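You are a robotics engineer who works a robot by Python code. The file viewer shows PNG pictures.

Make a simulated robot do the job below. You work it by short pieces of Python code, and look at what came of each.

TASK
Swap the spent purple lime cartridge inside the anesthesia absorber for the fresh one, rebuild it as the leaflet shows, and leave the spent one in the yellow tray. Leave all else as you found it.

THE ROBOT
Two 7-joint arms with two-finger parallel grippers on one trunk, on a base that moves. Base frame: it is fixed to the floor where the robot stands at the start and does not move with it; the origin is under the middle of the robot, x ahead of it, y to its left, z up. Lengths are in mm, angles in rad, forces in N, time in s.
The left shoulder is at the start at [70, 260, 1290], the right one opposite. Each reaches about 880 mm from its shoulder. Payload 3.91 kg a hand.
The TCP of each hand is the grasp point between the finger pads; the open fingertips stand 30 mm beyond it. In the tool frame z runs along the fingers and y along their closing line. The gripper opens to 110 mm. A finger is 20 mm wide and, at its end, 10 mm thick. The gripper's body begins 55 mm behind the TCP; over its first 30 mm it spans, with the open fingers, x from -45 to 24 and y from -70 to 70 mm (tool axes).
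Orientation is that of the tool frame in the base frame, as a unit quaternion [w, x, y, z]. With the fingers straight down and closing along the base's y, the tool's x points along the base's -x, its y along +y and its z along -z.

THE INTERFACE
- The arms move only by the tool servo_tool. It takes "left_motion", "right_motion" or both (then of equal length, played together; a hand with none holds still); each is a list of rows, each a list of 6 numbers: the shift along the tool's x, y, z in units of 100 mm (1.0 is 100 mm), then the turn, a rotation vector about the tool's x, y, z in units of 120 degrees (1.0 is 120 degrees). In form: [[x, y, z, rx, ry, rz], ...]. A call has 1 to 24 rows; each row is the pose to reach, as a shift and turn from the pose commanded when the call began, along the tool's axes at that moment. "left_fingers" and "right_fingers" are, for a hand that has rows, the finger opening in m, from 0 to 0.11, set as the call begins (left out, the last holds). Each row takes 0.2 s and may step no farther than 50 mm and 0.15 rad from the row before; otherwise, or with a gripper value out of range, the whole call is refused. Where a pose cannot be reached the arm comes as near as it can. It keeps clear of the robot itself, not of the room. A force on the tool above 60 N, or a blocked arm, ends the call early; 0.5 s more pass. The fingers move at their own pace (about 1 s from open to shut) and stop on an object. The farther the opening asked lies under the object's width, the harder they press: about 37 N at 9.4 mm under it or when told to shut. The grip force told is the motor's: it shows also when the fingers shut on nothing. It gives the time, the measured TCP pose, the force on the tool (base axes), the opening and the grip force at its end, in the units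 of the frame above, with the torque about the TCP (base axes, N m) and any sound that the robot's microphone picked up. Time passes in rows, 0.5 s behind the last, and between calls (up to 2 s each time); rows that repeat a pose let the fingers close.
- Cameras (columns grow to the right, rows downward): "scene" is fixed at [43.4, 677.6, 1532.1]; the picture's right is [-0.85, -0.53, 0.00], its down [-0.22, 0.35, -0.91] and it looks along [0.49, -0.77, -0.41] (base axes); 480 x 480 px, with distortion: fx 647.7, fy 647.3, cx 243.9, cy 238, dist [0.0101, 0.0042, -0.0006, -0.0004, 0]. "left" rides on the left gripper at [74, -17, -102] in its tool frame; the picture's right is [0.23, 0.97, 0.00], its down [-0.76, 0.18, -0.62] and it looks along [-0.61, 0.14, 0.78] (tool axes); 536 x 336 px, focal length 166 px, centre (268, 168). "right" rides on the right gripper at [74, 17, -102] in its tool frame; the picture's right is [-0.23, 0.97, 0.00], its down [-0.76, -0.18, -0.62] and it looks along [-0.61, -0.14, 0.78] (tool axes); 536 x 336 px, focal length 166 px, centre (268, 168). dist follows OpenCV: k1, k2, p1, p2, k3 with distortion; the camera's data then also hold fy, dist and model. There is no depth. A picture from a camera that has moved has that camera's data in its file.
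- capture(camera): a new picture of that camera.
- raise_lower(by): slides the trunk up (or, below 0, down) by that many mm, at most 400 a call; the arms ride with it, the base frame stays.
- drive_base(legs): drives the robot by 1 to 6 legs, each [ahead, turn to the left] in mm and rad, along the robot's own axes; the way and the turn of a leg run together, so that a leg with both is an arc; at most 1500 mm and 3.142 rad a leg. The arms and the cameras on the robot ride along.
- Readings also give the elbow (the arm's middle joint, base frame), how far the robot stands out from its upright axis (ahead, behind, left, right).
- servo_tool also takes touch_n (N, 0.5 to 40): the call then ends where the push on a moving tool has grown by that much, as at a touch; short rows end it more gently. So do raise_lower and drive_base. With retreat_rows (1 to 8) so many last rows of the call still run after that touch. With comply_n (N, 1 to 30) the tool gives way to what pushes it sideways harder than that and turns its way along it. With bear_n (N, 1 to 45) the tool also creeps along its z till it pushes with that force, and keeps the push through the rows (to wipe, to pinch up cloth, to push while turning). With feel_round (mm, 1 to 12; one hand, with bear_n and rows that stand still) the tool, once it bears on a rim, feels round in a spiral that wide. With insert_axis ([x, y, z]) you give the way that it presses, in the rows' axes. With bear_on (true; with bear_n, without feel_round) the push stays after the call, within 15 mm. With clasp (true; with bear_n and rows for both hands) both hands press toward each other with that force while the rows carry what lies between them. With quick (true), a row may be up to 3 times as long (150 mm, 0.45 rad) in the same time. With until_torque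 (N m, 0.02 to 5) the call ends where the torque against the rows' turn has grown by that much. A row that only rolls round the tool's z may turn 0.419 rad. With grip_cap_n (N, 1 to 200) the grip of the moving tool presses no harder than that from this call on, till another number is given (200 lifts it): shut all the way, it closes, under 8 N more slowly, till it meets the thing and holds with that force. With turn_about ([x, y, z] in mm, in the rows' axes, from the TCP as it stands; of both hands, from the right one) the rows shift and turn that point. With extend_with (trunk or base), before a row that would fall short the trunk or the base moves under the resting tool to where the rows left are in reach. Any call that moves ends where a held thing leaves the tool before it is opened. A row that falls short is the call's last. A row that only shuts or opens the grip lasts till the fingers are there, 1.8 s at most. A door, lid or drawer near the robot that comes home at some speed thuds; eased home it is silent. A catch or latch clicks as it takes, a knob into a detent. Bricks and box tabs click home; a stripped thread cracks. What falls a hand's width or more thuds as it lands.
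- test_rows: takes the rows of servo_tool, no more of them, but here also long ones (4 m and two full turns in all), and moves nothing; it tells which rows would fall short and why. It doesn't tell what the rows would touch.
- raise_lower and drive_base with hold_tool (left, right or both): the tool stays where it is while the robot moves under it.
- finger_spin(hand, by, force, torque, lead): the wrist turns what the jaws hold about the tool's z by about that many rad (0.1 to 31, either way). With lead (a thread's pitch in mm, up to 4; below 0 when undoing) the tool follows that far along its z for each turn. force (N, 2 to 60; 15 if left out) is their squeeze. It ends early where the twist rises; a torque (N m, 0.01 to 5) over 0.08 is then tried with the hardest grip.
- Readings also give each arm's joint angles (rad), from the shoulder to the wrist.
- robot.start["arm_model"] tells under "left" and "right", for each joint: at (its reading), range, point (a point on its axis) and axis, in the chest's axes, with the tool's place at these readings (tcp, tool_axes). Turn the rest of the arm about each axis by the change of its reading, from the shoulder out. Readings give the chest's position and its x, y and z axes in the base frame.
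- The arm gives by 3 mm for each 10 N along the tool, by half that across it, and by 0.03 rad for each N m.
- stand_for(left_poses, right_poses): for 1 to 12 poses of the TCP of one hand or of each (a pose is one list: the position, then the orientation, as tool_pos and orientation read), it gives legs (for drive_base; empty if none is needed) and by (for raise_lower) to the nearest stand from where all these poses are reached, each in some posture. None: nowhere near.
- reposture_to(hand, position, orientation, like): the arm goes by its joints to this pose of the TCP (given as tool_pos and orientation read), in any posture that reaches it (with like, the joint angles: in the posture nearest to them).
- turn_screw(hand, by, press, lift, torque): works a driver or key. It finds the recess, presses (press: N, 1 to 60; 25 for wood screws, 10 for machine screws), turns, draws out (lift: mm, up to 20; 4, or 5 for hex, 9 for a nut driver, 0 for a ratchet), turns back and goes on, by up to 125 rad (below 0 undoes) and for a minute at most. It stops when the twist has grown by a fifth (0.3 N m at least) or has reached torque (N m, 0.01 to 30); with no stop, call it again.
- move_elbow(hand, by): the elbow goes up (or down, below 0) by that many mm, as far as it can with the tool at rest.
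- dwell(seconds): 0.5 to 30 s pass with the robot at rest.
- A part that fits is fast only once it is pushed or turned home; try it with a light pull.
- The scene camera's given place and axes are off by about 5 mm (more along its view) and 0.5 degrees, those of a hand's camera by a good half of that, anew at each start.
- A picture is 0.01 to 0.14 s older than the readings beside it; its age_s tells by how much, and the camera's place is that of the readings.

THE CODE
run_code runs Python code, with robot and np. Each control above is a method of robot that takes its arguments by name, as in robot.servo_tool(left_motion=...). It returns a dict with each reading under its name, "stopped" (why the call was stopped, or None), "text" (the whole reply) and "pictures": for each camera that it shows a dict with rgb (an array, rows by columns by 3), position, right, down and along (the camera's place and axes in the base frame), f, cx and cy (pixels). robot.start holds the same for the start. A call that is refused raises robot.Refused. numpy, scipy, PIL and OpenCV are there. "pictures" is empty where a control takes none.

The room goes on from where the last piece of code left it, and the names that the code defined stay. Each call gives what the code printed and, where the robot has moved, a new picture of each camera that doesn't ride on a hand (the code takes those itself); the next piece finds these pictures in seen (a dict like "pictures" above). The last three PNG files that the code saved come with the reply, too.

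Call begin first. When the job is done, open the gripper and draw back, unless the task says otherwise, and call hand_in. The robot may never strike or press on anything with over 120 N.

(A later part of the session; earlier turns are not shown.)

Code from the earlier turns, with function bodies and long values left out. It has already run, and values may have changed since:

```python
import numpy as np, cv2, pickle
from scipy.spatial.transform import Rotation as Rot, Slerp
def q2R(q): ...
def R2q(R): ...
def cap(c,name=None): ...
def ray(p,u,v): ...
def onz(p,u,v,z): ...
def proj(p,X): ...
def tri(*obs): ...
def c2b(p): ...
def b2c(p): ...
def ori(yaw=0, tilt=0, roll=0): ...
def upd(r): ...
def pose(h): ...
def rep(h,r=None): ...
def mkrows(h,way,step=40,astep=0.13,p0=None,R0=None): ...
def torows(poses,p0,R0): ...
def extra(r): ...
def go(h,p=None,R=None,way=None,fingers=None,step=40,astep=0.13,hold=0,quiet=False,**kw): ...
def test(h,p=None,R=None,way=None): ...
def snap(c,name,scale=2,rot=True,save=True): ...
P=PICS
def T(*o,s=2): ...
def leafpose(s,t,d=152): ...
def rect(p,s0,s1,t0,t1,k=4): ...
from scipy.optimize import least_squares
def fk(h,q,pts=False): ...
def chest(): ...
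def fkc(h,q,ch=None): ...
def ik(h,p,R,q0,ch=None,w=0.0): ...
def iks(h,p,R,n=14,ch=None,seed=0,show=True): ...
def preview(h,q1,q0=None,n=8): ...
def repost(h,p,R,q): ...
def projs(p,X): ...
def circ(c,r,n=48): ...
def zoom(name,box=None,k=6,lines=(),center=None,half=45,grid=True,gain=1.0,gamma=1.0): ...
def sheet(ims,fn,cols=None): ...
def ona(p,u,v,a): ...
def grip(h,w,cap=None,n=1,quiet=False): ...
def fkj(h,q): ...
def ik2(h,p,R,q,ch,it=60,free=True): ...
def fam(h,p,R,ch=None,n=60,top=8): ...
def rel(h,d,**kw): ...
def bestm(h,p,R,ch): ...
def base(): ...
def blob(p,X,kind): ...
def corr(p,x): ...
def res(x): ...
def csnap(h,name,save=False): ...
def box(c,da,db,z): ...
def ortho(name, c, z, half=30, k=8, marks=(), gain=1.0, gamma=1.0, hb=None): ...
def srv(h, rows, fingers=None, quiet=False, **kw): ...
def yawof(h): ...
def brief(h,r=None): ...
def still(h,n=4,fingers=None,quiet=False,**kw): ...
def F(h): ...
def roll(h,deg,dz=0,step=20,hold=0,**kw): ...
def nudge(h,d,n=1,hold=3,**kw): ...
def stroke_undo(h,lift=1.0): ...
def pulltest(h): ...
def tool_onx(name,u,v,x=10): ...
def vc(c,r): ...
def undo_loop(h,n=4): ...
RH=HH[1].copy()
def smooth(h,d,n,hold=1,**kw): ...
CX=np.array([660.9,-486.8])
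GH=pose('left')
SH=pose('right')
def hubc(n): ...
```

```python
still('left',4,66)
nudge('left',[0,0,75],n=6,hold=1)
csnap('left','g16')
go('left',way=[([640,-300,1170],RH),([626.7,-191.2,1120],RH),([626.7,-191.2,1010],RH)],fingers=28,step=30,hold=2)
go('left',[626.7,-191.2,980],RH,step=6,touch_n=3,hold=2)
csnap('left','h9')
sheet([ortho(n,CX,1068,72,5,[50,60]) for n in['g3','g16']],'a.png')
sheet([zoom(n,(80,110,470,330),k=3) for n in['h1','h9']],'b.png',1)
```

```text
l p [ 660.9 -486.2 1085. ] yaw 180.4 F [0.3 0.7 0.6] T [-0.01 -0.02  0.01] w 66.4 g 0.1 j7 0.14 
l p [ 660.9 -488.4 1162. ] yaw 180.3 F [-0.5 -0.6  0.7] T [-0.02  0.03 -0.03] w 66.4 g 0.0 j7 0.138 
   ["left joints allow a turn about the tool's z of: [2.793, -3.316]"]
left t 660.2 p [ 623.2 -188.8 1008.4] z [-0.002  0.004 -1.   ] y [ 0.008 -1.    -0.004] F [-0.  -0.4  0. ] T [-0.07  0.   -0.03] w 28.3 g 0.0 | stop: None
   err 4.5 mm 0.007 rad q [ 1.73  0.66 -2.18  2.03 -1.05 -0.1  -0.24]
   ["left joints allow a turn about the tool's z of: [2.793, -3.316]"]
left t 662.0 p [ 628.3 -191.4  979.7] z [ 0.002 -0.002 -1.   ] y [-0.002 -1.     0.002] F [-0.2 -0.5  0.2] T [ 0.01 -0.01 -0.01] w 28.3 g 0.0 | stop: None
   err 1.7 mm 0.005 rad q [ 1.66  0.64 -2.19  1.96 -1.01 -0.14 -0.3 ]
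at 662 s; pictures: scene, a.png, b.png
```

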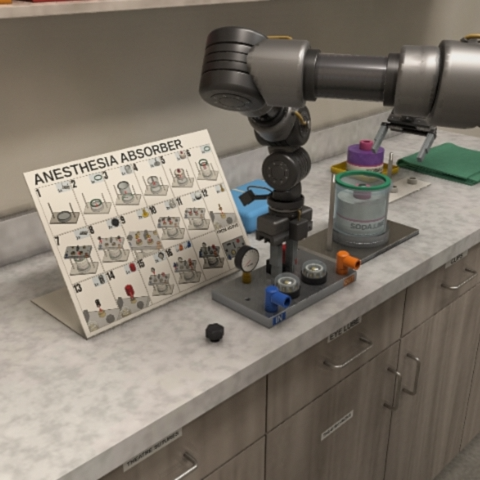

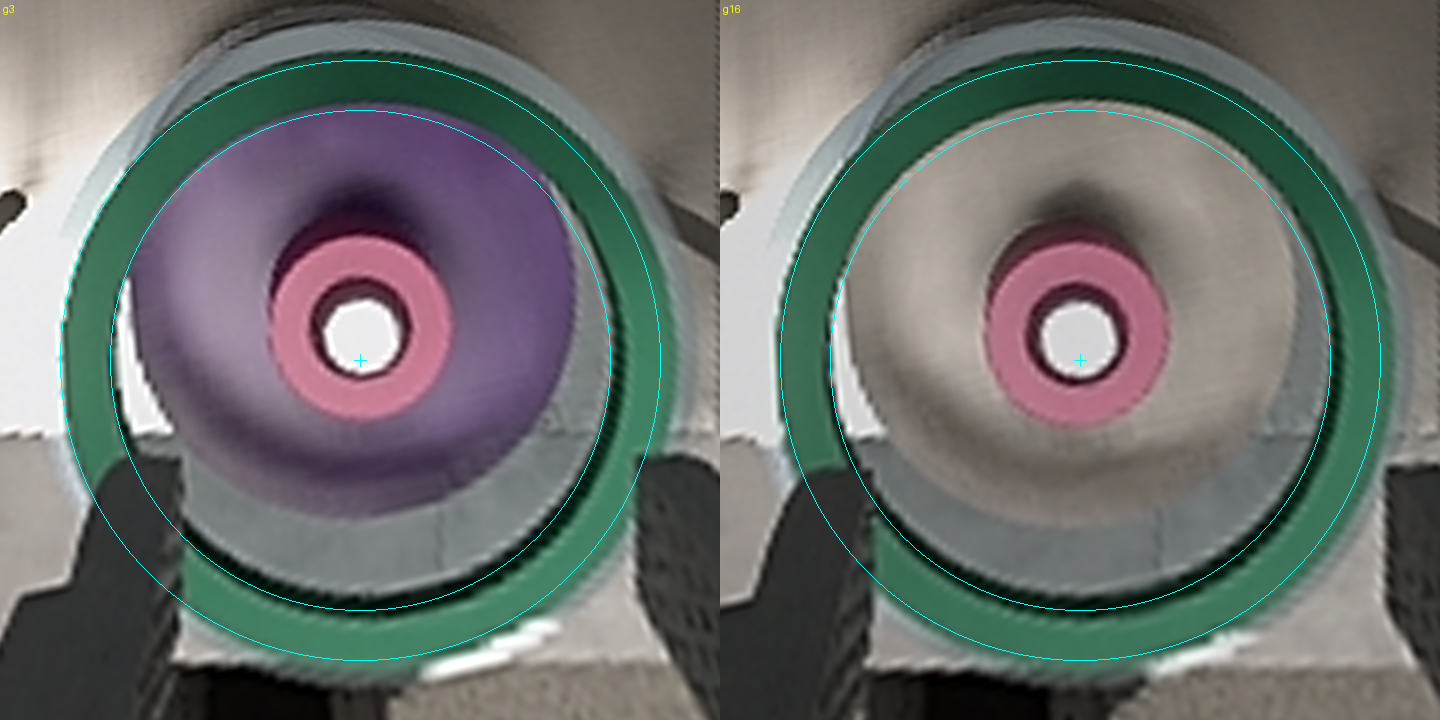

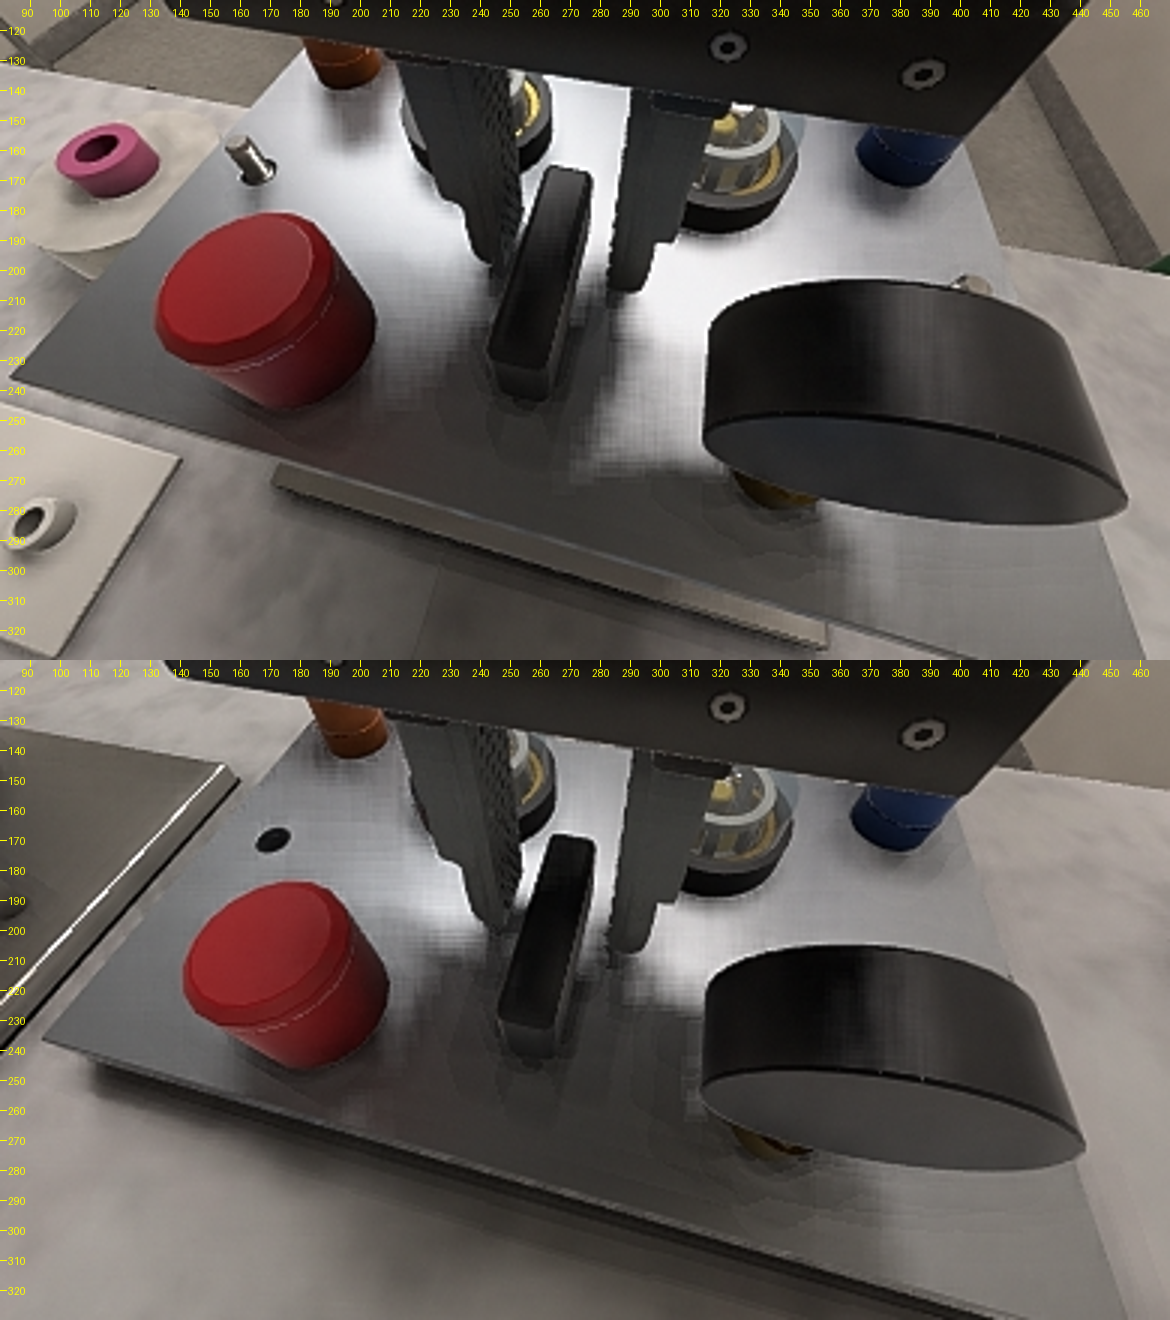

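```python
def gimg(n):
    g=P[n]['rgb'].astype('f4').mean(2);g=np.log(g+12);g=cv2.GaussianBlur(g,(0,0),0.8);return g-cv2.GaussianBlur(g,(0,0),3.5)
def match(g0,g1,u,v,hs=8,sr=8):
    u,v=int(round(u)),int(round(v));t=g0[v-hs:v+hs+1,u-hs:u+hs+1]
    y0,x0=max(v-hs-sr,0),max(u-hs-sr,0);w=g1[y0:v+hs+sr+1,x0:u+hs+sr+1]
    c=cv2.matchTemplate(w,t,cv2.TM_CCOEFF_NORMED);j,i=np.unravel_index(c.argmax(),c.shape);dx=dy=0
    if 0<i<c.shape[1]-1:dx=(c[j,i-1]-c[j,i+1])/(2*(c[j,i-1]-2*c[j,i]+c[j,i+1]))
    if 0<j<c.shape[0]-1:dy=(c[j-1,i]-c[j+1,i])/(2*(c[j-1,i]-2*c[j,i]+c[j+1,i]))
    return x0+i+hs+dx-u,y0+j+hs+dy-v,c.max()
def register(ref,cur,feats,dof='xyzr',hs=8,sr=8,show=True):
    # shift (counter axes) and turn of the hand now, relative to where it stood in ref, against the things in feats
    p=P[ref];g0,g1=gimg(ref),gimg(cur);O_=[]
    for u,v,z in feats:
        du,dv,c=match(g0,g1,u,v,hs,sr)
        if c>0.55:O_.append((onz(p,u+.5,v+.5,z),np.array([u+.5+du,v+.5+dv]),c))
    tp=p['tool'][0]
    def f(x):
        Rr=Rot.from_rotvec(x[3:]).as_matrix();q=dict(p);q['position']=tp+x[:3]+Rr@(p['position']-tp)
        for k in('right','down','along'):q[k]=Rr@p[k]
        return np.r_[np.concatenate([(projs(q,X)[0]-uv)/0.3 for X,uv,c in O_]),x[3:5]/0.003,x[5]/0.02]
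    s=least_squares(f,np.zeros(6),loss='cauchy',x_scale=[1,1,1,.003,.003,.003])
    if show:print('n',len(O_),'shift',s.x[:3].round(2),'rot deg',np.degrees(s.x[3:]).round(2),'res',(np.linalg.norm(s.fun[:-3].reshape(-1,2),axis=1)*0.3).round(1))
    return s.x
HF=[(167,168,1090),(134,215,1128),(178,183,1128),(190,243,1092),(200,228,1092),(250,231,1118),(258,241,1095),(316,257,1144),(452,277,1144),(382,169,1092),(368,163,1092),(195,138,1092),(338,280-4,1095),(320,216,1150),(330,185,1092)]
print(register('h4','head_down',[(u,v,z+52) for u,v,z in HF]))
nudge('left',[-1,0.5,-5.5],n=3)
csnap('left','h10');x=register('head_home','h10',HF)
```

```text
n 15 shift [ 0.16 -0.01  0.13] rot deg [-0.    0.32  0.01] res [0.1 0.1 0.1 0.6 0.6 0.1 0.1 1.  0.1 0.2 0.1 0.1 0.3 0.5 0.4]
[ 0.162 -0.012  0.127 -0.     0.006  0.   ]
l p [ 628.  -191.5  974.6] yaw 179.9 F [ 0.5 -0.1 -1.4] T [ 0.05 -0.01 -0.04] w 28.3 g 0.2 j7 -0.309 
n 14 shift [ 1.16 -0.64  0.02] rot deg [-0.09  0.01 -0.16] res [0.2 0.8 0.8 0.9 0.4 0.5 0.3 0.1 0.2 0.3 0.2 4.6 0.1 0. ]
at 663 s; pictures: scene
```

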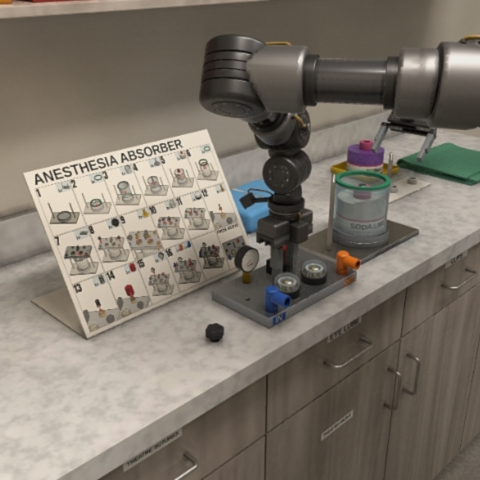

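```python
nudge('left',[-1.15,0.6,0])
csnap('left','h10');x=register('head_home','h10',HF)
still('left',4,0,grip_cap_n=12,quiet=True);still('left',4)
still('left',5,0,grip_cap_n=200)
nudge('left',[0,0,20],n=8,hold=4)
csnap('left','h11');x=register('h4','h11',[(u,v,z+52) for u,v,z in HF])
zoom('h4',(0,150,536,336),k=3).save('a.png')
```

```text
l p [ 625.8 -191.6  975.6] yaw 179.9 F [ 0.1 -1.  -0.1] T [ 0.02 -0.01 -0.02] w 28.3 g 0.0 j7 -0.307 
n 14 shift [-0.4  -0.37  0.05] rot deg [-0.14 -0.03 -0.15] res [0.1 0.1 0.6 1.  0.4 0.4 0.4 0.4 0.1 0.2 0.2 2.3 0.2 0.4]
l p [ 627.  -192.8  974.3] yaw 179.9 F [ 0.  -0.2 -0.7] T [ 0.08 -0.    0.11] w 13.8 g 11.2 j7 -0.305 
l p [ 627.  -192.8  974.3] yaw 179.9 F [-0.6 -0.1  0.4] T [-0.01  0.02 -0.02] w 13.7 g 36.6 j7 -0.305 
l p [ 626.9 -191.1  994.9] yaw 179.9 F [ -0.    0.5 -12.6] T [ 0.03 -0.09  0.  ] w 13.7 g 36.9 j7 -0.274 
n 15 shift [ 0.04 -0.01 -0.63] rot deg [ 0.   -0.02 -0.04] res [0.2 0.3 0.5 0.5 0.5 0.2 0.1 0.5 0.1 0.2 0.6 0.2 0.4 0.7 0.6]
at 672 s; pictures: scene, a.png
```

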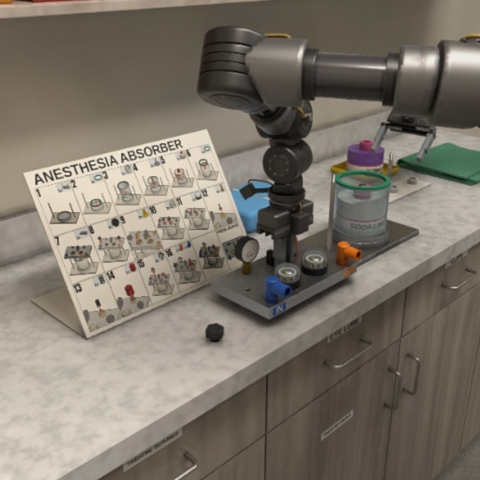

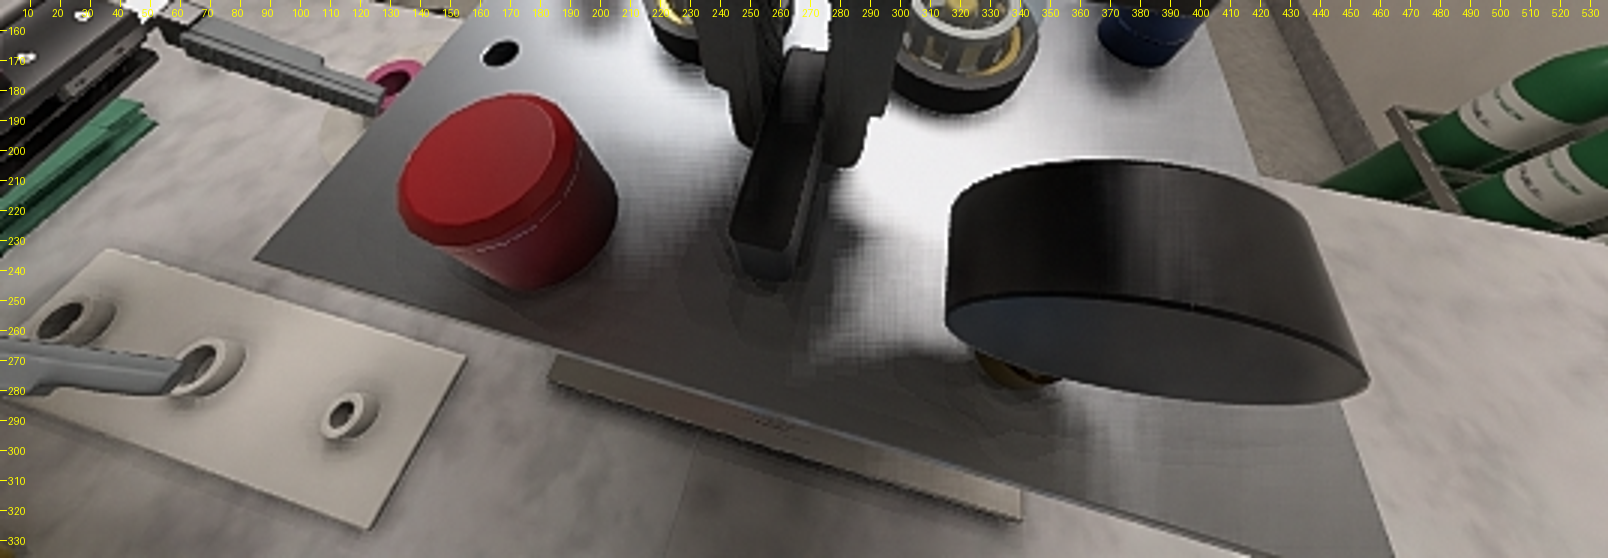

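```python
smooth('left',[0,0,198],16)
p=pose('left')[0];smooth('left',[667.0-p[0],-486.6-p[1],0],20,hold=2)
go('left',[667.0,-486.6,1177],RH,step=5,hold=3)
csnap('left','h12')
SF=[(154,269,922),(123,324,922),(36,235,922),(115,289,930),(25,256,930),(184,277,922),(339,322,922),(50,190,935),(467,188,550),(500,184,500),(515,212,500),(490,219,918)]
x=register('h4','h12',SF);register('h4','h12',[(u,v,z+52) for u,v,z in HF])
csnap('right','w3');sheet([zoom(n,(190,135,310,215),k=6) for n in['w2','w3']],'a.png')
```

```text
l p [ 628.9 -192.3 1193. ] yaw 179.9 F [  0.1  -0.1 -12.6] T [ 0.01 -0.07 -0.02] w 13.7 g 36.9 j7 -0.171 
l p [ 666.7 -486.9 1191.7] yaw 179.9 F [ -0.5   0.6 -12.7] T [-0.01 -0.02  0.03] w 13.7 g 37.2 j7 0.087 
   ["left joints allow a turn about the tool's z of: [3.316, -2.967]"]
left t 681.2 p [ 668.  -485.  1179.1] z [-0.006  0.001 -1.   ] y [-0.    -1.    -0.001] F [ -0.1   0.3 -12.4] T [-0.02 -0.1   0.  ] w 13.7 g 37.3 | stop: None
   err 2.8 mm 0.007 rad q [ 1.98 -0.06 -1.9   1.58 -1.21  0.41  0.09]
n 12 shift [-0.43  0.32  0.69] rot deg [-0.41  0.06 -0.1 ] res [0.3 0.1 0.3 0.  0.3 0.3 0.8 0.  0.2 0.7 0.1 0.3]
n 15 shift [ 0.01 -0.04 -0.58] rot deg [-0.05 -0.17  0.01] res [0.2 0.5 0.4 0.3 0.3 0.1 0.1 0.1 0.1 0.3 0.5 0.1 0.1 0.3 0.8]
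at 681 s; pictures: scene, a.png
```

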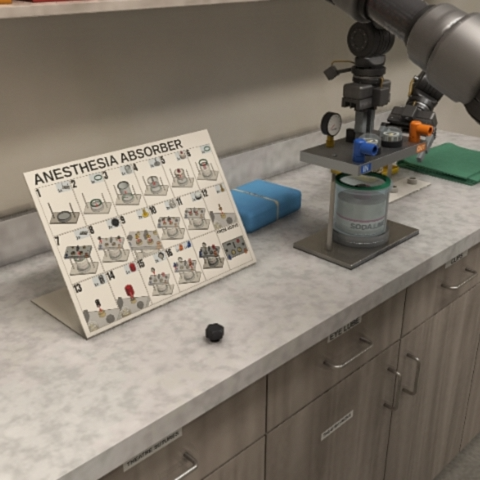

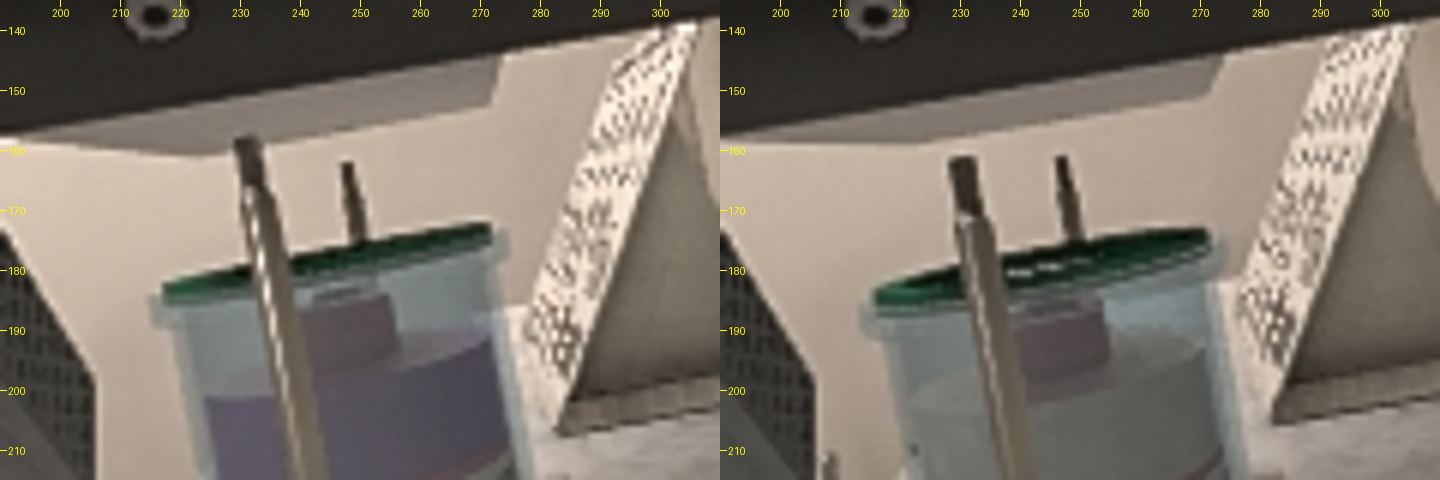

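```python
def fix(h,x,gain=1.0,z=False):
    R=pose(h)[1];d=-x[:3]*gain*[1,1,1 if z else 0];rv=-x[3:]*gain
    row=[float(v) for v in np.r_[R.T@d/100,R.T@rv/(2*np.pi/3)]]
    r=upd(robot.servo_tool(**{h+'_motion':[row]*4}));brief(h,r)
fix('left',x,0.9)
csnap('left','h12');x=register('h4','h12',SF)
for i in range(3):
    r=nudge('left',[0,0,-10],n=5,hold=2,touch_n=3)
    if r['stopped']:break
csnap('left','h13');csnap('right','w4');zoom('w4',(190,135,310,215),k=6).save('a.png')
```

```text
l p [ 668.1 -485.1 1179.2] yaw 180.0 F [  0.   -0.5 -12.8] T [ 0.   -0.09  0.02] w 13.7 g 37.3 j7 0.086 
n 12 shift [-0.43  0.13  0.81] rot deg [-0.38  0.06 -0.1 ] res [0.2 0.1 0.2 0.1 0.3 0.3 0.7 0.  0.2 0.7 0.2 0.2]
l p [ 666.7 -485.6 1168.6] yaw 180.3 F [  0.7  -0.3 -13.5] T [ 0.03 -0.12 -0.03] w 13.7 g 36.5 j7 0.098 
l p [ 668.6 -485.9 1159. ] yaw 180.2 F [ -0.2   0.1 -13.1] T [-0.01 -0.09  0.01] w 13.7 g 36.8 j7 0.098 
l p [ 666.6 -484.7 1146.3] yaw 180.3 F [  0.1   0.5 -12.3] T [-0.01 -0.08 -0.02] w 13.7 g 36.9 j7 0.101
at 687 s; pictures: scene, a.png
```

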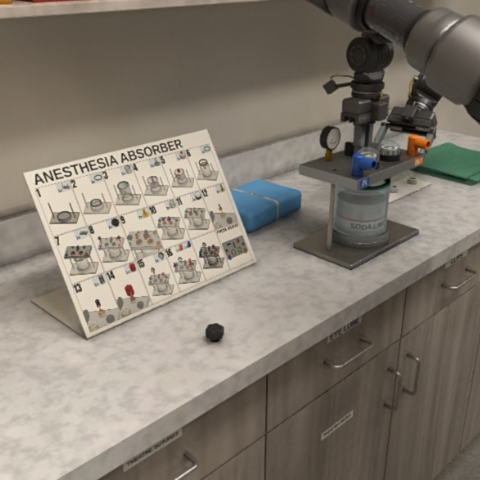

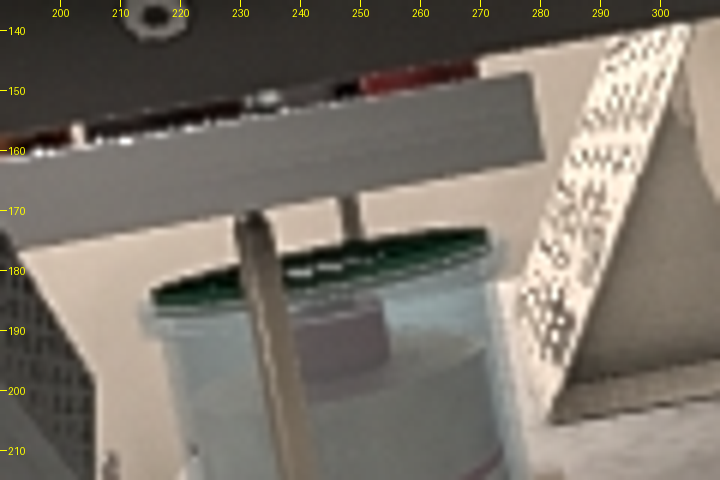

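```python
for i in range(3):
    r=nudge('left',[0,0,-9],n=6,hold=2,touch_n=4)
    if r['stopped']:break
csnap('left','h14');csnap('right','w5');zoom('w5',(190,135,310,215),k=6).save('a.png')
```

```text
l p [ 667. -485. 1146.] yaw 180.3 F [ -0.2  -0.4 -13. ] T [ 0.01 -0.07  0.  ] w 13.7 g 37.0 j7 0.103 ["stopped in row 4 (left hand): the force on the tool changed by as much as was asked; the commanded pose now lies on the row's line, as far along as the tool got"]
at 688 s; pictures: scene, a.png
```

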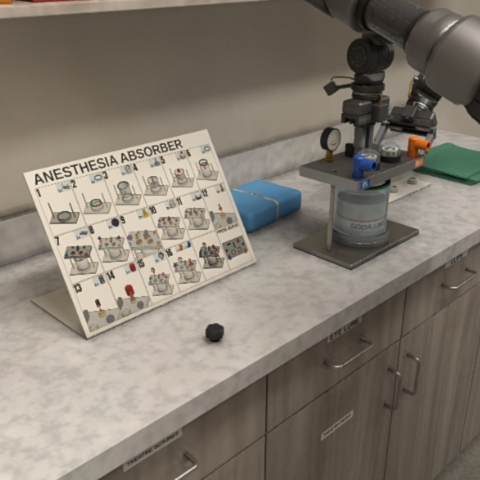

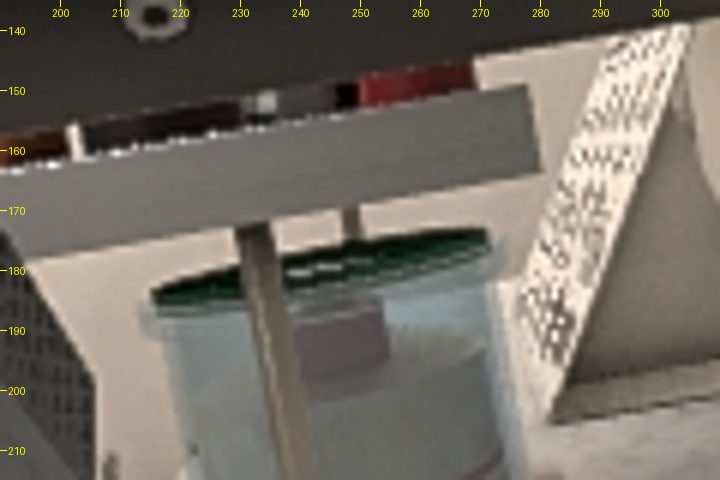

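```python
nudge('left',[0,0,-1.5]);
srv('left',[[0,0,-2,0],[0,0,-4,0]]+[[-0.2,1.0,-4,0.15]]*3)
for i in range(3):
    r=nudge('left',[0,0,-9],n=6,hold=2,touch_n=4)
    if r['stopped']:break
csnap('left','h14');csnap('right','w5');zoom('w5',(190,135,310,215),k=6).save('a.png')
```

```text
l p [ 666.6 -484.9 1146. ] yaw 180.2 F [ 2.7 -1.4 -7.9] T [ 0.01 -0.2  -0.02] w 13.7 g 36.7 j7 0.106 
l p [ 666.6 -485.7 1148.3] yaw 180.2 F [  0.5   0.1 -12.5] T [ 0.01 -0.09 -0.04] w 13.7 g 37.0 j7 0.103 
l p [ 667.1 -486.2 1141.2] yaw 180.2 F [  0.5   0.6 -12.5] T [-0.02 -0.1   0.04] w 13.7 g 36.8 j7 0.103 ["stopped in row 7 (left hand): the force on the tool changed by as much as was asked; the commanded pose now lies on the row's line, as far along as the tool got"]
at 692 s; pictures: scene, a.png
```

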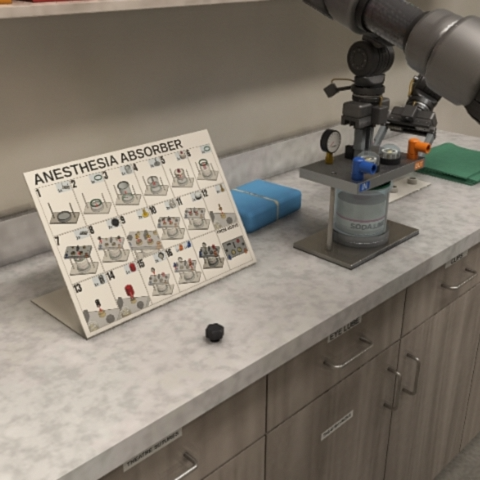

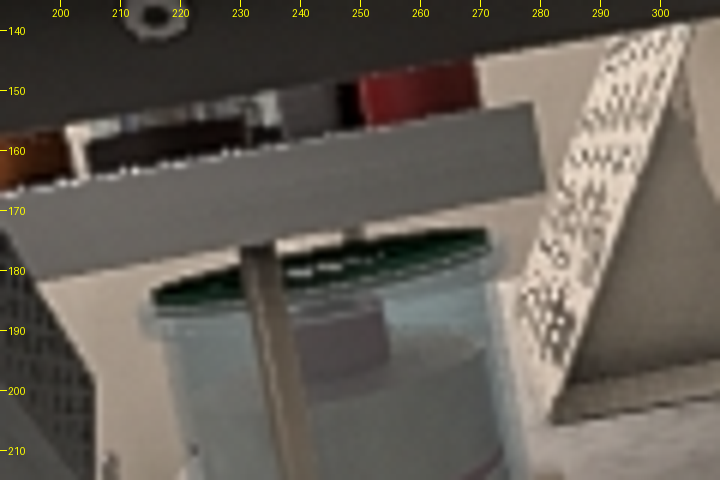

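```python
for i in range(12):
    f=F('left');d=[float(np.clip(f[k]*0.15,-.5,.5)) if abs(f[k])>1.2 else 0 for k in(0,1)]
    nudge('left',d+[-2],n=2,hold=3)
    if F('left')[2]>-3:break
csnap('left','h14');csnap('right','w5');zoom('w5',(190,135,310,215),k=6).save('a.png')
```

```text
l p [ 667.  -485.9 1139.5] yaw 180.2 F [ -0.3  -1.7 -11. ] T [-0.07 -0.09 -0.02] w 13.7 g 37.1 j7 0.103 
l p [ 667.  -486.8 1137.5] yaw 180.2 F [  0.1  -0.5 -12.1] T [-0.02 -0.1  -0.04] w 13.7 g 36.4 j7 0.103 
l p [ 667.9 -486.2 1135. ] yaw 180.3 F [ -0.4   0.1 -13.6] T [-0.02 -0.09 -0.01] w 13.7 g 37.0 j7 0.101 
l p [ 666.9 -487.2 1133.8] yaw 180.2 F [  1.1   0.6 -13. ] T [-0.   -0.11  0.  ] w 13.7 g 37.2 j7 0.103 
l p [ 667.6 -486.2 1131. ] yaw 180.2 F [ -0.4  -0.5 -12. ] T [-0.03 -0.11  0.04] w 13.7 g 37.2 j7 0.103 
l p [ 666.7 -487.4 1128.8] yaw 180.2 F [  1.4  -0.4 -13.3] T [-0.   -0.08 -0.02] w 13.7 g 37.0 j7 0.103 
l p [ 667.5 -485.9 1126.2] yaw 180.2 F [ -0.5   0.2 -12.9] T [ 0.03 -0.08  0.01] w 13.7 g 37.3 j7 0.099 
l p [ 667.  -485.8 1125.8] yaw 180.2 F [  0.3  -0.3 -11.6] T [-0.06 -0.11  0.01] w 13.7 g 36.2 j7 0.103 
l p [ 666.5 -486.2 1126. ] yaw 180.1 F [  0.7  -2.3 -10.3] T [-0.13 -0.1  -0.02] w 13.7 g 37.1 j7 0.101 
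l p [ 666.5 -486.2 1125.9] yaw 180.1 F [ 2.2  0.7 -4.3] T [-0.1   0.2  -0.14] w 13.7 g 37.2 j7 0.099 
l p [ 666.5 -486.2 1125.9] yaw 180.1 F [3.1 1.6 3.4] T [-0.01 -0.13 -0.08] w 13.7 g 36.8 j7 0.098
at 705 s; pictures: scene, a.png
```

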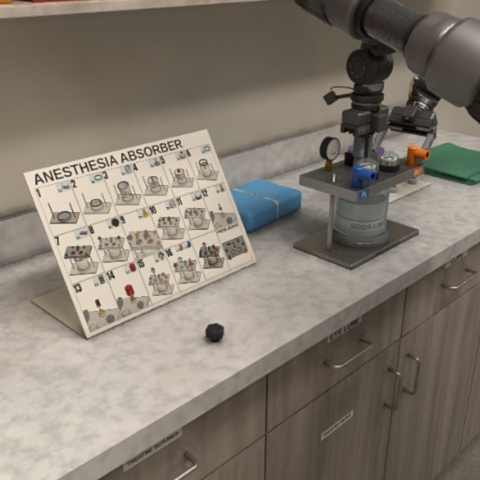

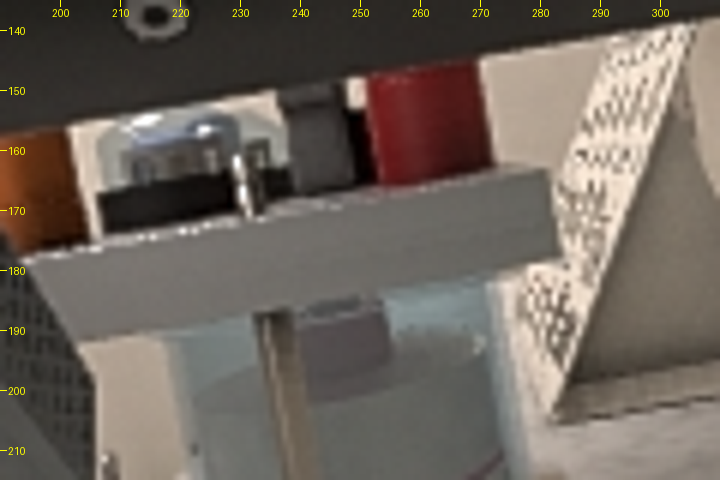

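```python
nudge('left',[0.3,0,1])
still('left',4,28)
csnap('left','h15')
SF0=[(139,262,922),(98,328,922),(93,285,930),(40,267,930),(173,270,922),(355,324,922),(7,224,922),(30,173,935),(462,183,550),(505,183,500),(518,212,500)]
x1=register('h1','h15',SF0);x2=register('h1','h15',HF);print('head now minus head before',(x1-x2)[:3],np.degrees((x1-x2)[3:]))
sheet([zoom(n,(80,110,470,330),k=3) for n in['h1','h15']],'a.png',1)
```

```text
l p [ 666.5 -486.2 1125.9] yaw 180.1 F [1.8 1.7 1.9] T [-0.05 -0.14 -0.06] w 13.7 g 37.2 j7 0.099 
l p [ 666.7 -486.6 1124.1] yaw 180.1 F [-0.5 -0.6 -0.2] T [-0.02 -0.03  0.01] w 27.9 g 0.0 j7 0.099 
Traceback (most recent call last):
  File "code96", line 6, in <module>
    x1=register('h1','h15',SF0);x2=register('h1','h15',HF);print('head now minus head before',(x1-x2)[:3],np.degrees((x1-x2)[3:]))
  File "code89", line 15, in register
    du,dv,c=match(g0,g1,u,v,hs,sr)
            ~~~~~^^^^^^^^^^^^^^^^^
  File "code89", line 7, in match
    c=cv2.matchTemplate(w,t,cv2.TM_CCOEFF_NORMED);j,i=np.unravel_index(c.argmax(),c.shape);dx=dy=0
cv2.error: OpenCV(4.12.0) /io/opencv/modules/imgproc/src/templmatch.cpp:587: error: (-215:Assertion failed) corr.rows <= img.rows + templ.rows - 1 && corr.cols <= img.cols + templ.cols - 1 in function 'crossCorr'
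at 708 s; pictures: scene
```

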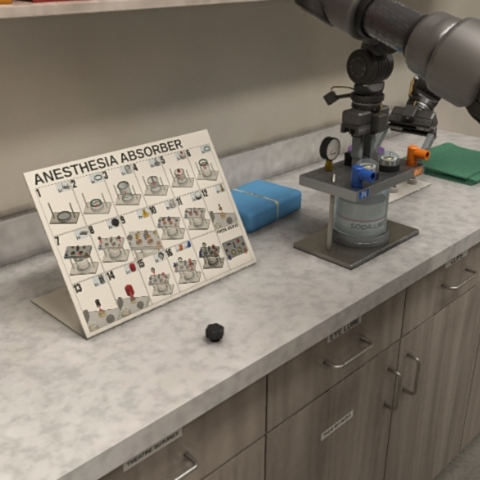

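```python
SF0=[f for f in SF0 if 9<f[0]<526 and f[1]<327]
x1=register('h1','h15',SF0);x2=register('h1','h15',HF);print('head now minus head before',(x1-x2)[:3],np.degrees((x1-x2)[3:]))
sheet([zoom(n,(80,110,470,330),k=3) for n in['h1','h15']],'a.png',1)
```

```text
n 9 shift [-2.18  0.5   0.46] rot deg [-0.04 -0.17  0.06] res [0.3 0.1 0.2 0.2 0.4 0.2 0.2 0.2 0. ]
n 15 shift [-0.84 -0.04  0.02] rot deg [-0.04 -0.02  0.  ] res [0.6 0.  0.2 0.6 0.5 0.4 0.1 0.1 0.5 0.1 0.4 0.1 0.9 0.2 0.5]
head now minus head before [-1.345  0.543  0.434] [ 0.002 -0.15   0.063]
at 708 s; pictures: a.png
```

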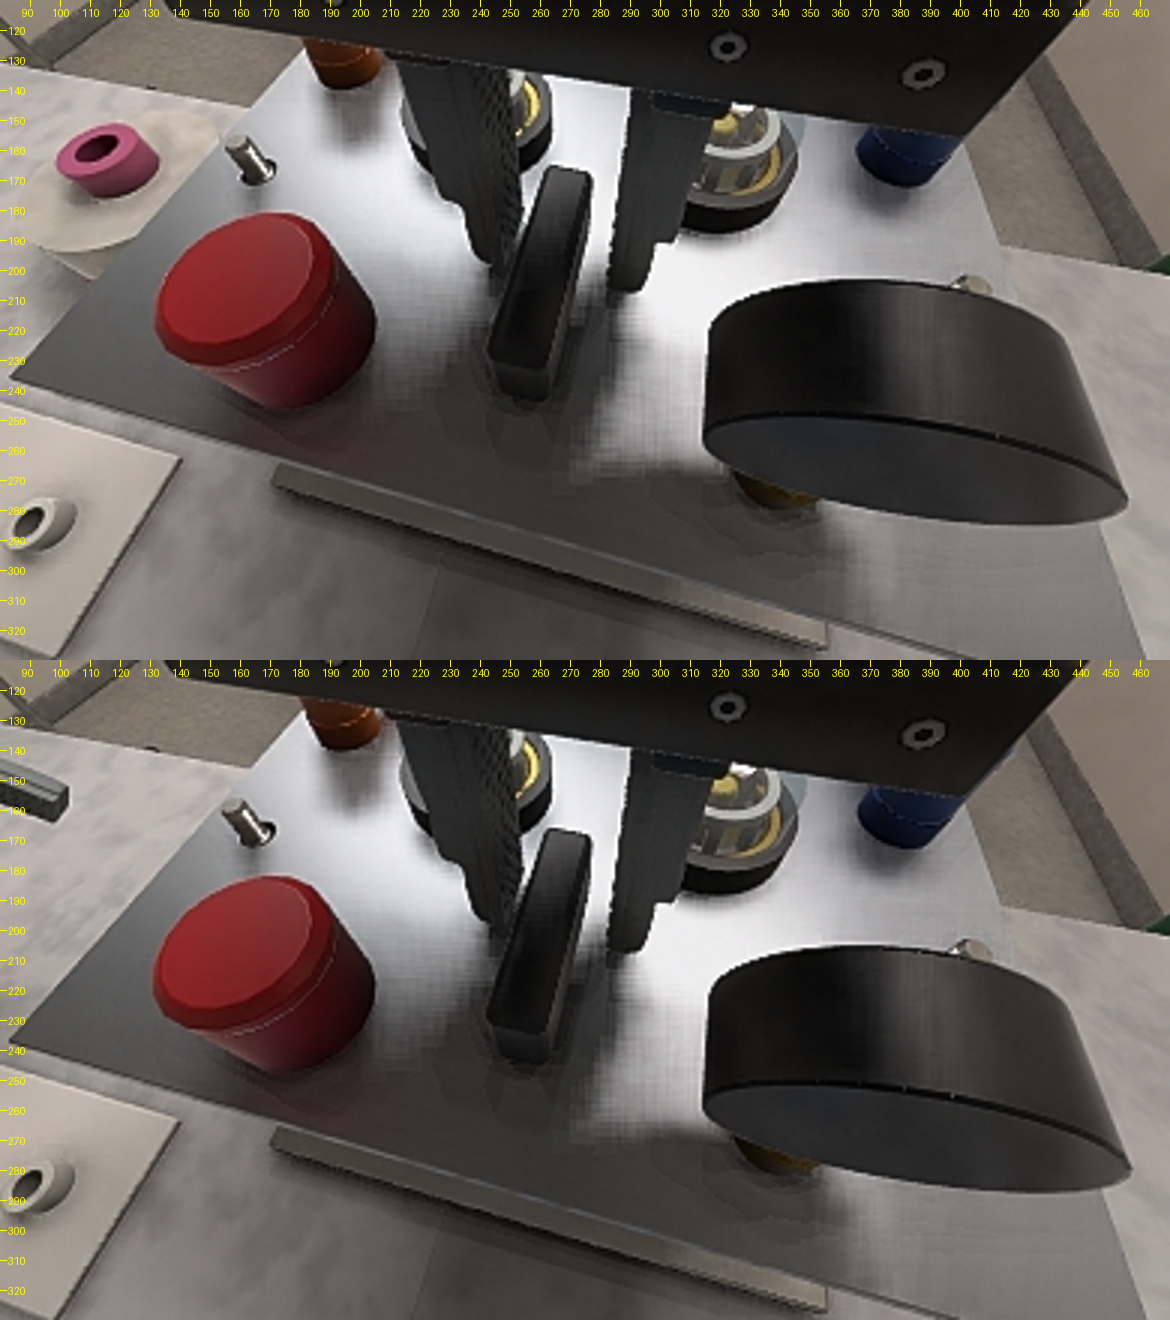

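```python
nudge('left',[0,0,100],n=8,hold=0)
RL=ori(180.1,0)
go('left',way=[([620,-250,1220],RL),([588.5,28.8,1100],RL),([588.5,28.8,1000],RL)],fingers=48,step=35,hold=2,quiet=True)
go('left',[588.5,28.8,970],RL,step=8,hold=2,quiet=True)
go('left',[588.5,28.8,957.5],RL,step=4,hold=2,touch_n=3)
csnap('left','k6')
sheet([zoom(n,(225,145,315,225),k=7,gamma=0.7) for n in['k4','k6']],'a.png')
g0,g1=gimg('k4'),gimg('k6');print(match(g0,g1,267,187,24,6))
```

```text
l p [ 668.1 -489.2 1221. ] yaw 180.1 F [-0.3  1.1  0.1] T [0.   0.03 0.01] w 27.9 g 0.0 j7 0.086 
   ["left joints allow a turn about the tool's z of: [2.094, -4.014]"]
left t 717.6 p [588.4  28.3 955.6] z [ 0.002 -0.004 -1.   ] y [ 0.002 -1.     0.004] F [0.1 1.  0.6] T [-0.02  0.03 -0.01] w 48.0 g 0.0 | stop: None
   err 2.0 mm 0.004 rad q [ 1.59  1.18 -2.14  1.8  -1.02 -0.11 -0.97]
(np.float64(0.4141184985637665), np.float64(-0.03750986605882645), np.float32(0.9558705))
at 718 s; pictures: scene, a.png
```

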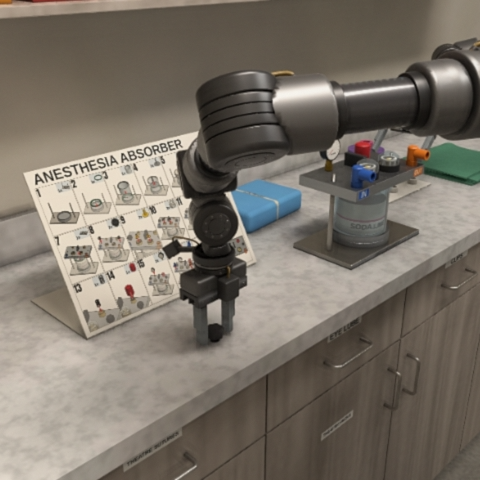

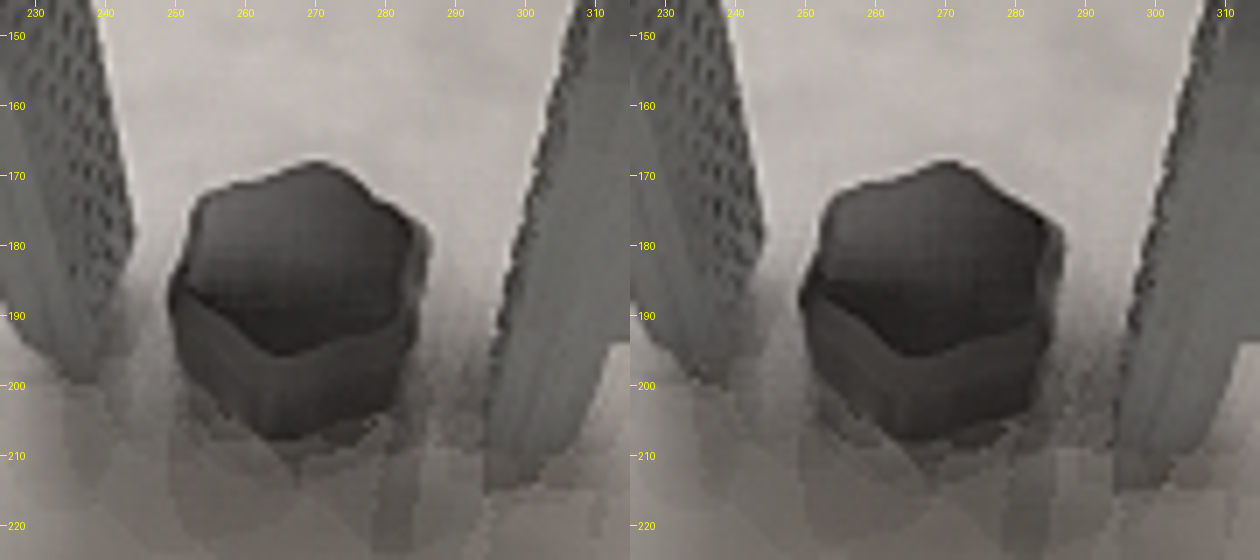

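```python
still('left',4,0,grip_cap_n=12,quiet=True);still('left',4,0,grip_cap_n=200)
nudge('left',[0,0,30],n=4,hold=0)
R300=ori(300.1,0)
go('left',way=[([590,20,1120],RL),([610,-200,1215],ori(240,0)),([660,-378.5,1215],R300)],step=35,hold=1,quiet=True)
go('left',[660.2,-378.6,1175],R300,step=15,hold=2,quiet=True)
go('left',[660.2,-378.6,1163.5],R300,step=5,hold=3)
csnap('left','k7')
sheet([zoom(n,(190,130,370,290),k=4,gamma=0.7) for n in['k3','k7']],'a.png')
g0,g1=gimg('k3'),gimg('k7');print('nut',match(g0,g1,267,186,20,5),'stud',match(g0,g1,268,213,5,5))
```

```text
l p [588.6  28.  956. ] yaw 179.7 F [ 0.2 -0.7 -0.3] T [0.02 0.   0.01] w 30.6 g 35.5 j7 -0.979 
l p [588.4  28.1 985.3] yaw 179.7 F [ 0.2  0.2 -0.4] T [ 0.03 -0.   -0.01] w 30.6 g 34.9 j7 -0.956 
   ["left joints allow a turn about the tool's z of: [5.236, -0.873]"]
left t 730.5 p [ 659.1 -378.7 1165.5] z [-0.005 -0.002 -1.   ] y [ 0.866  0.5   -0.006] F [-1.2 -0.3 -0.4] T [-0.05  0.01  0.  ] w 30.6 g 34.5 | stop: None
   err 2.3 mm 0.006 rad q [ 2.02  0.2  -1.99  1.86 -1.14  0.33  2.17]
nut (np.float64(-0.08454737812280655), np.float64(0.10243938118219376), np.float32(0.9716229)) stud (np.float64(-1.0341015793383121), np.float64(0.08643614500761032), np.float32(0.91265345))
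at 731 s; pictures: scene, a.png
```

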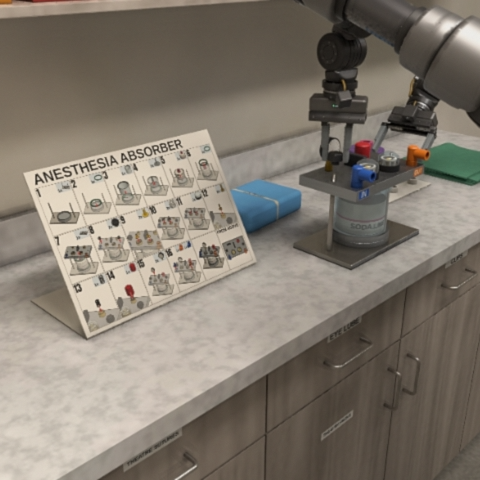

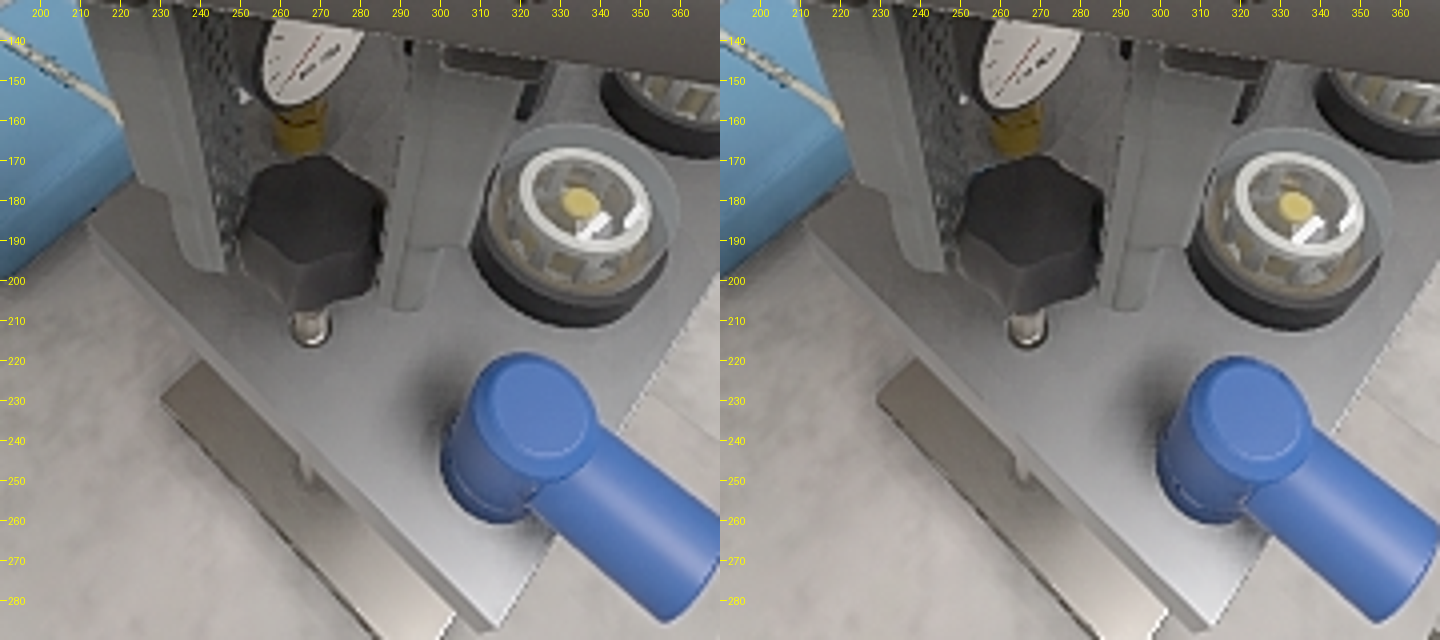

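```python
d=onz(P['k7'],268-1.03,213.09,1091)-onz(P['k7'],268,213,1091);print(d)
nudge('left',[d[0],d[1]+0.2,-8],n=4)
r=nudge('left',[0,0,-24],n=16,hold=0,touch_n=3)
still('left',3)
csnap('left','k8');sheet([zoom(n,(190,130,370,290),k=4,gamma=0.7) for n in['nutL_held','k8']],'a.png')
```

```text
[0.763 0.863 0.   ]
l p [ 659.3 -378.5 1156.3] yaw 300.0 F [-0.1 -0.1  1.1] T [ 0.01  0.   -0.05] w 30.6 g 35.1 j7 2.173 
l p [ 660.8 -377.8 1133.6] yaw 300.0 F [ 0.1  0.1 -0.3] T [-0.02 -0.02  0.01] w 30.6 g 35.6 j7 2.169 ["stopped in row 16 (left hand): the force on the tool changed by as much as was asked; the commanded pose now lies on the row's line, as far along as the tool got"]
l p [ 660.8 -377.7 1133.6] yaw 300.0 F [ 0.9 -1.5 -0.1] T [-0.01 -0.05  0.  ] w 30.6 g 35.0 j7 2.171
at 737 s; pictures: scene, a.png
```

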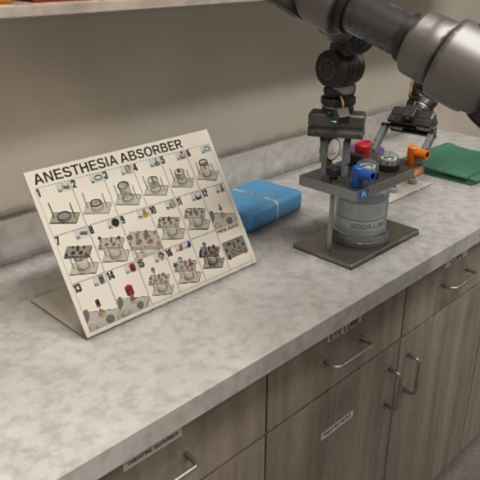

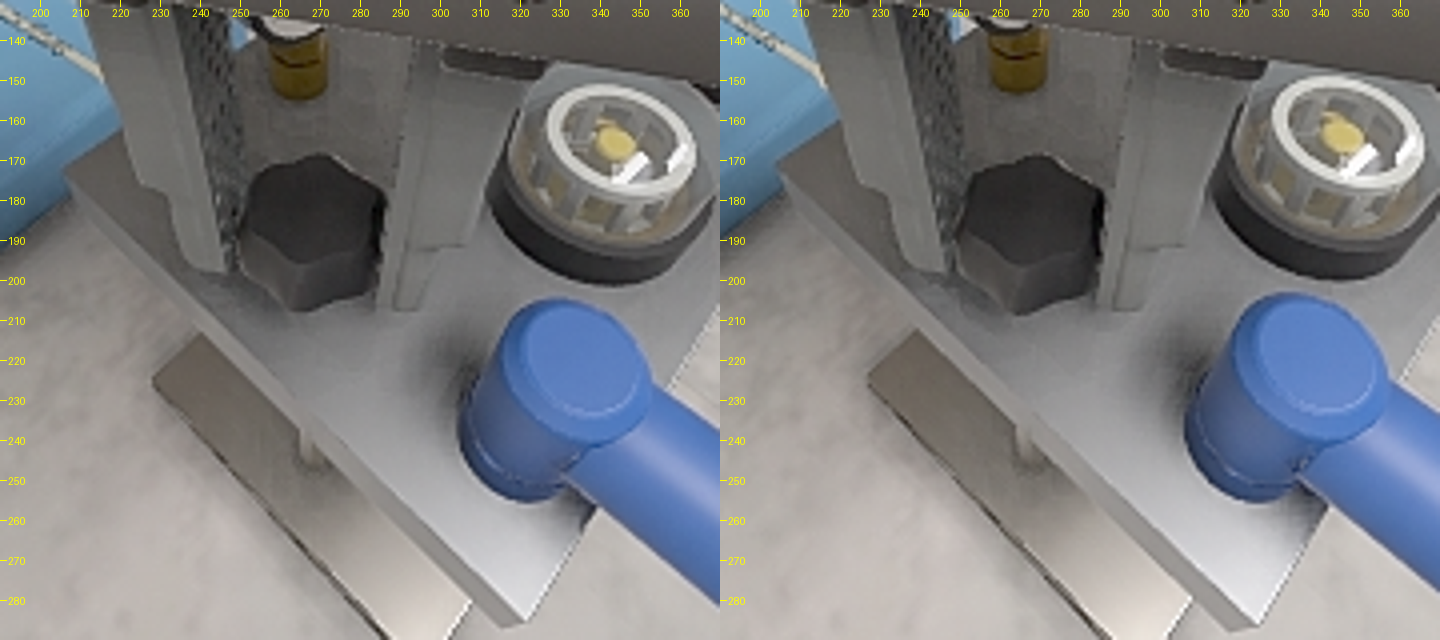

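```python
nudge('left',[0,-0.2,-1])
r=roll('left',120,dz=0.65,step=8,hold=3,until_torque=0.25)
if not r['stopped']: r=roll('left',120,dz=0.65,step=8,hold=3,until_torque=0.25)
TIN={'left':240,'right':0}
nudge('left',[0,0,3],n=2)
```

```text
l p [ 660.8 -377.7 1133.6] yaw 300.0 F [ 1.1 -1.5  0. ] T [-0.03 -0.09 -0.03] w 30.6 g 35.1 j7 2.171 
l p [ 661.2 -378.1 1133.1] yaw 179.9 F [ 2.  -2.3  3.4] T [-0.01  0.05  0.04] w 30.6 g 34.6 j7 0.131 
l p [ 660.1 -379.1 1133.4] yaw 59.9 F [ 1.1 -2.8  3.9] T [0.02 0.01 0.05] w 30.6 g 34.9 j7 -1.96 
l p [ 660.2 -379.1 1133.4] yaw 59.9 F [-0.3 -4.4 -4.3] T [-0.04 -0.08  0.03] w 30.6 g 35.1 j7 -1.96
at 746 s; pictures: scene
```

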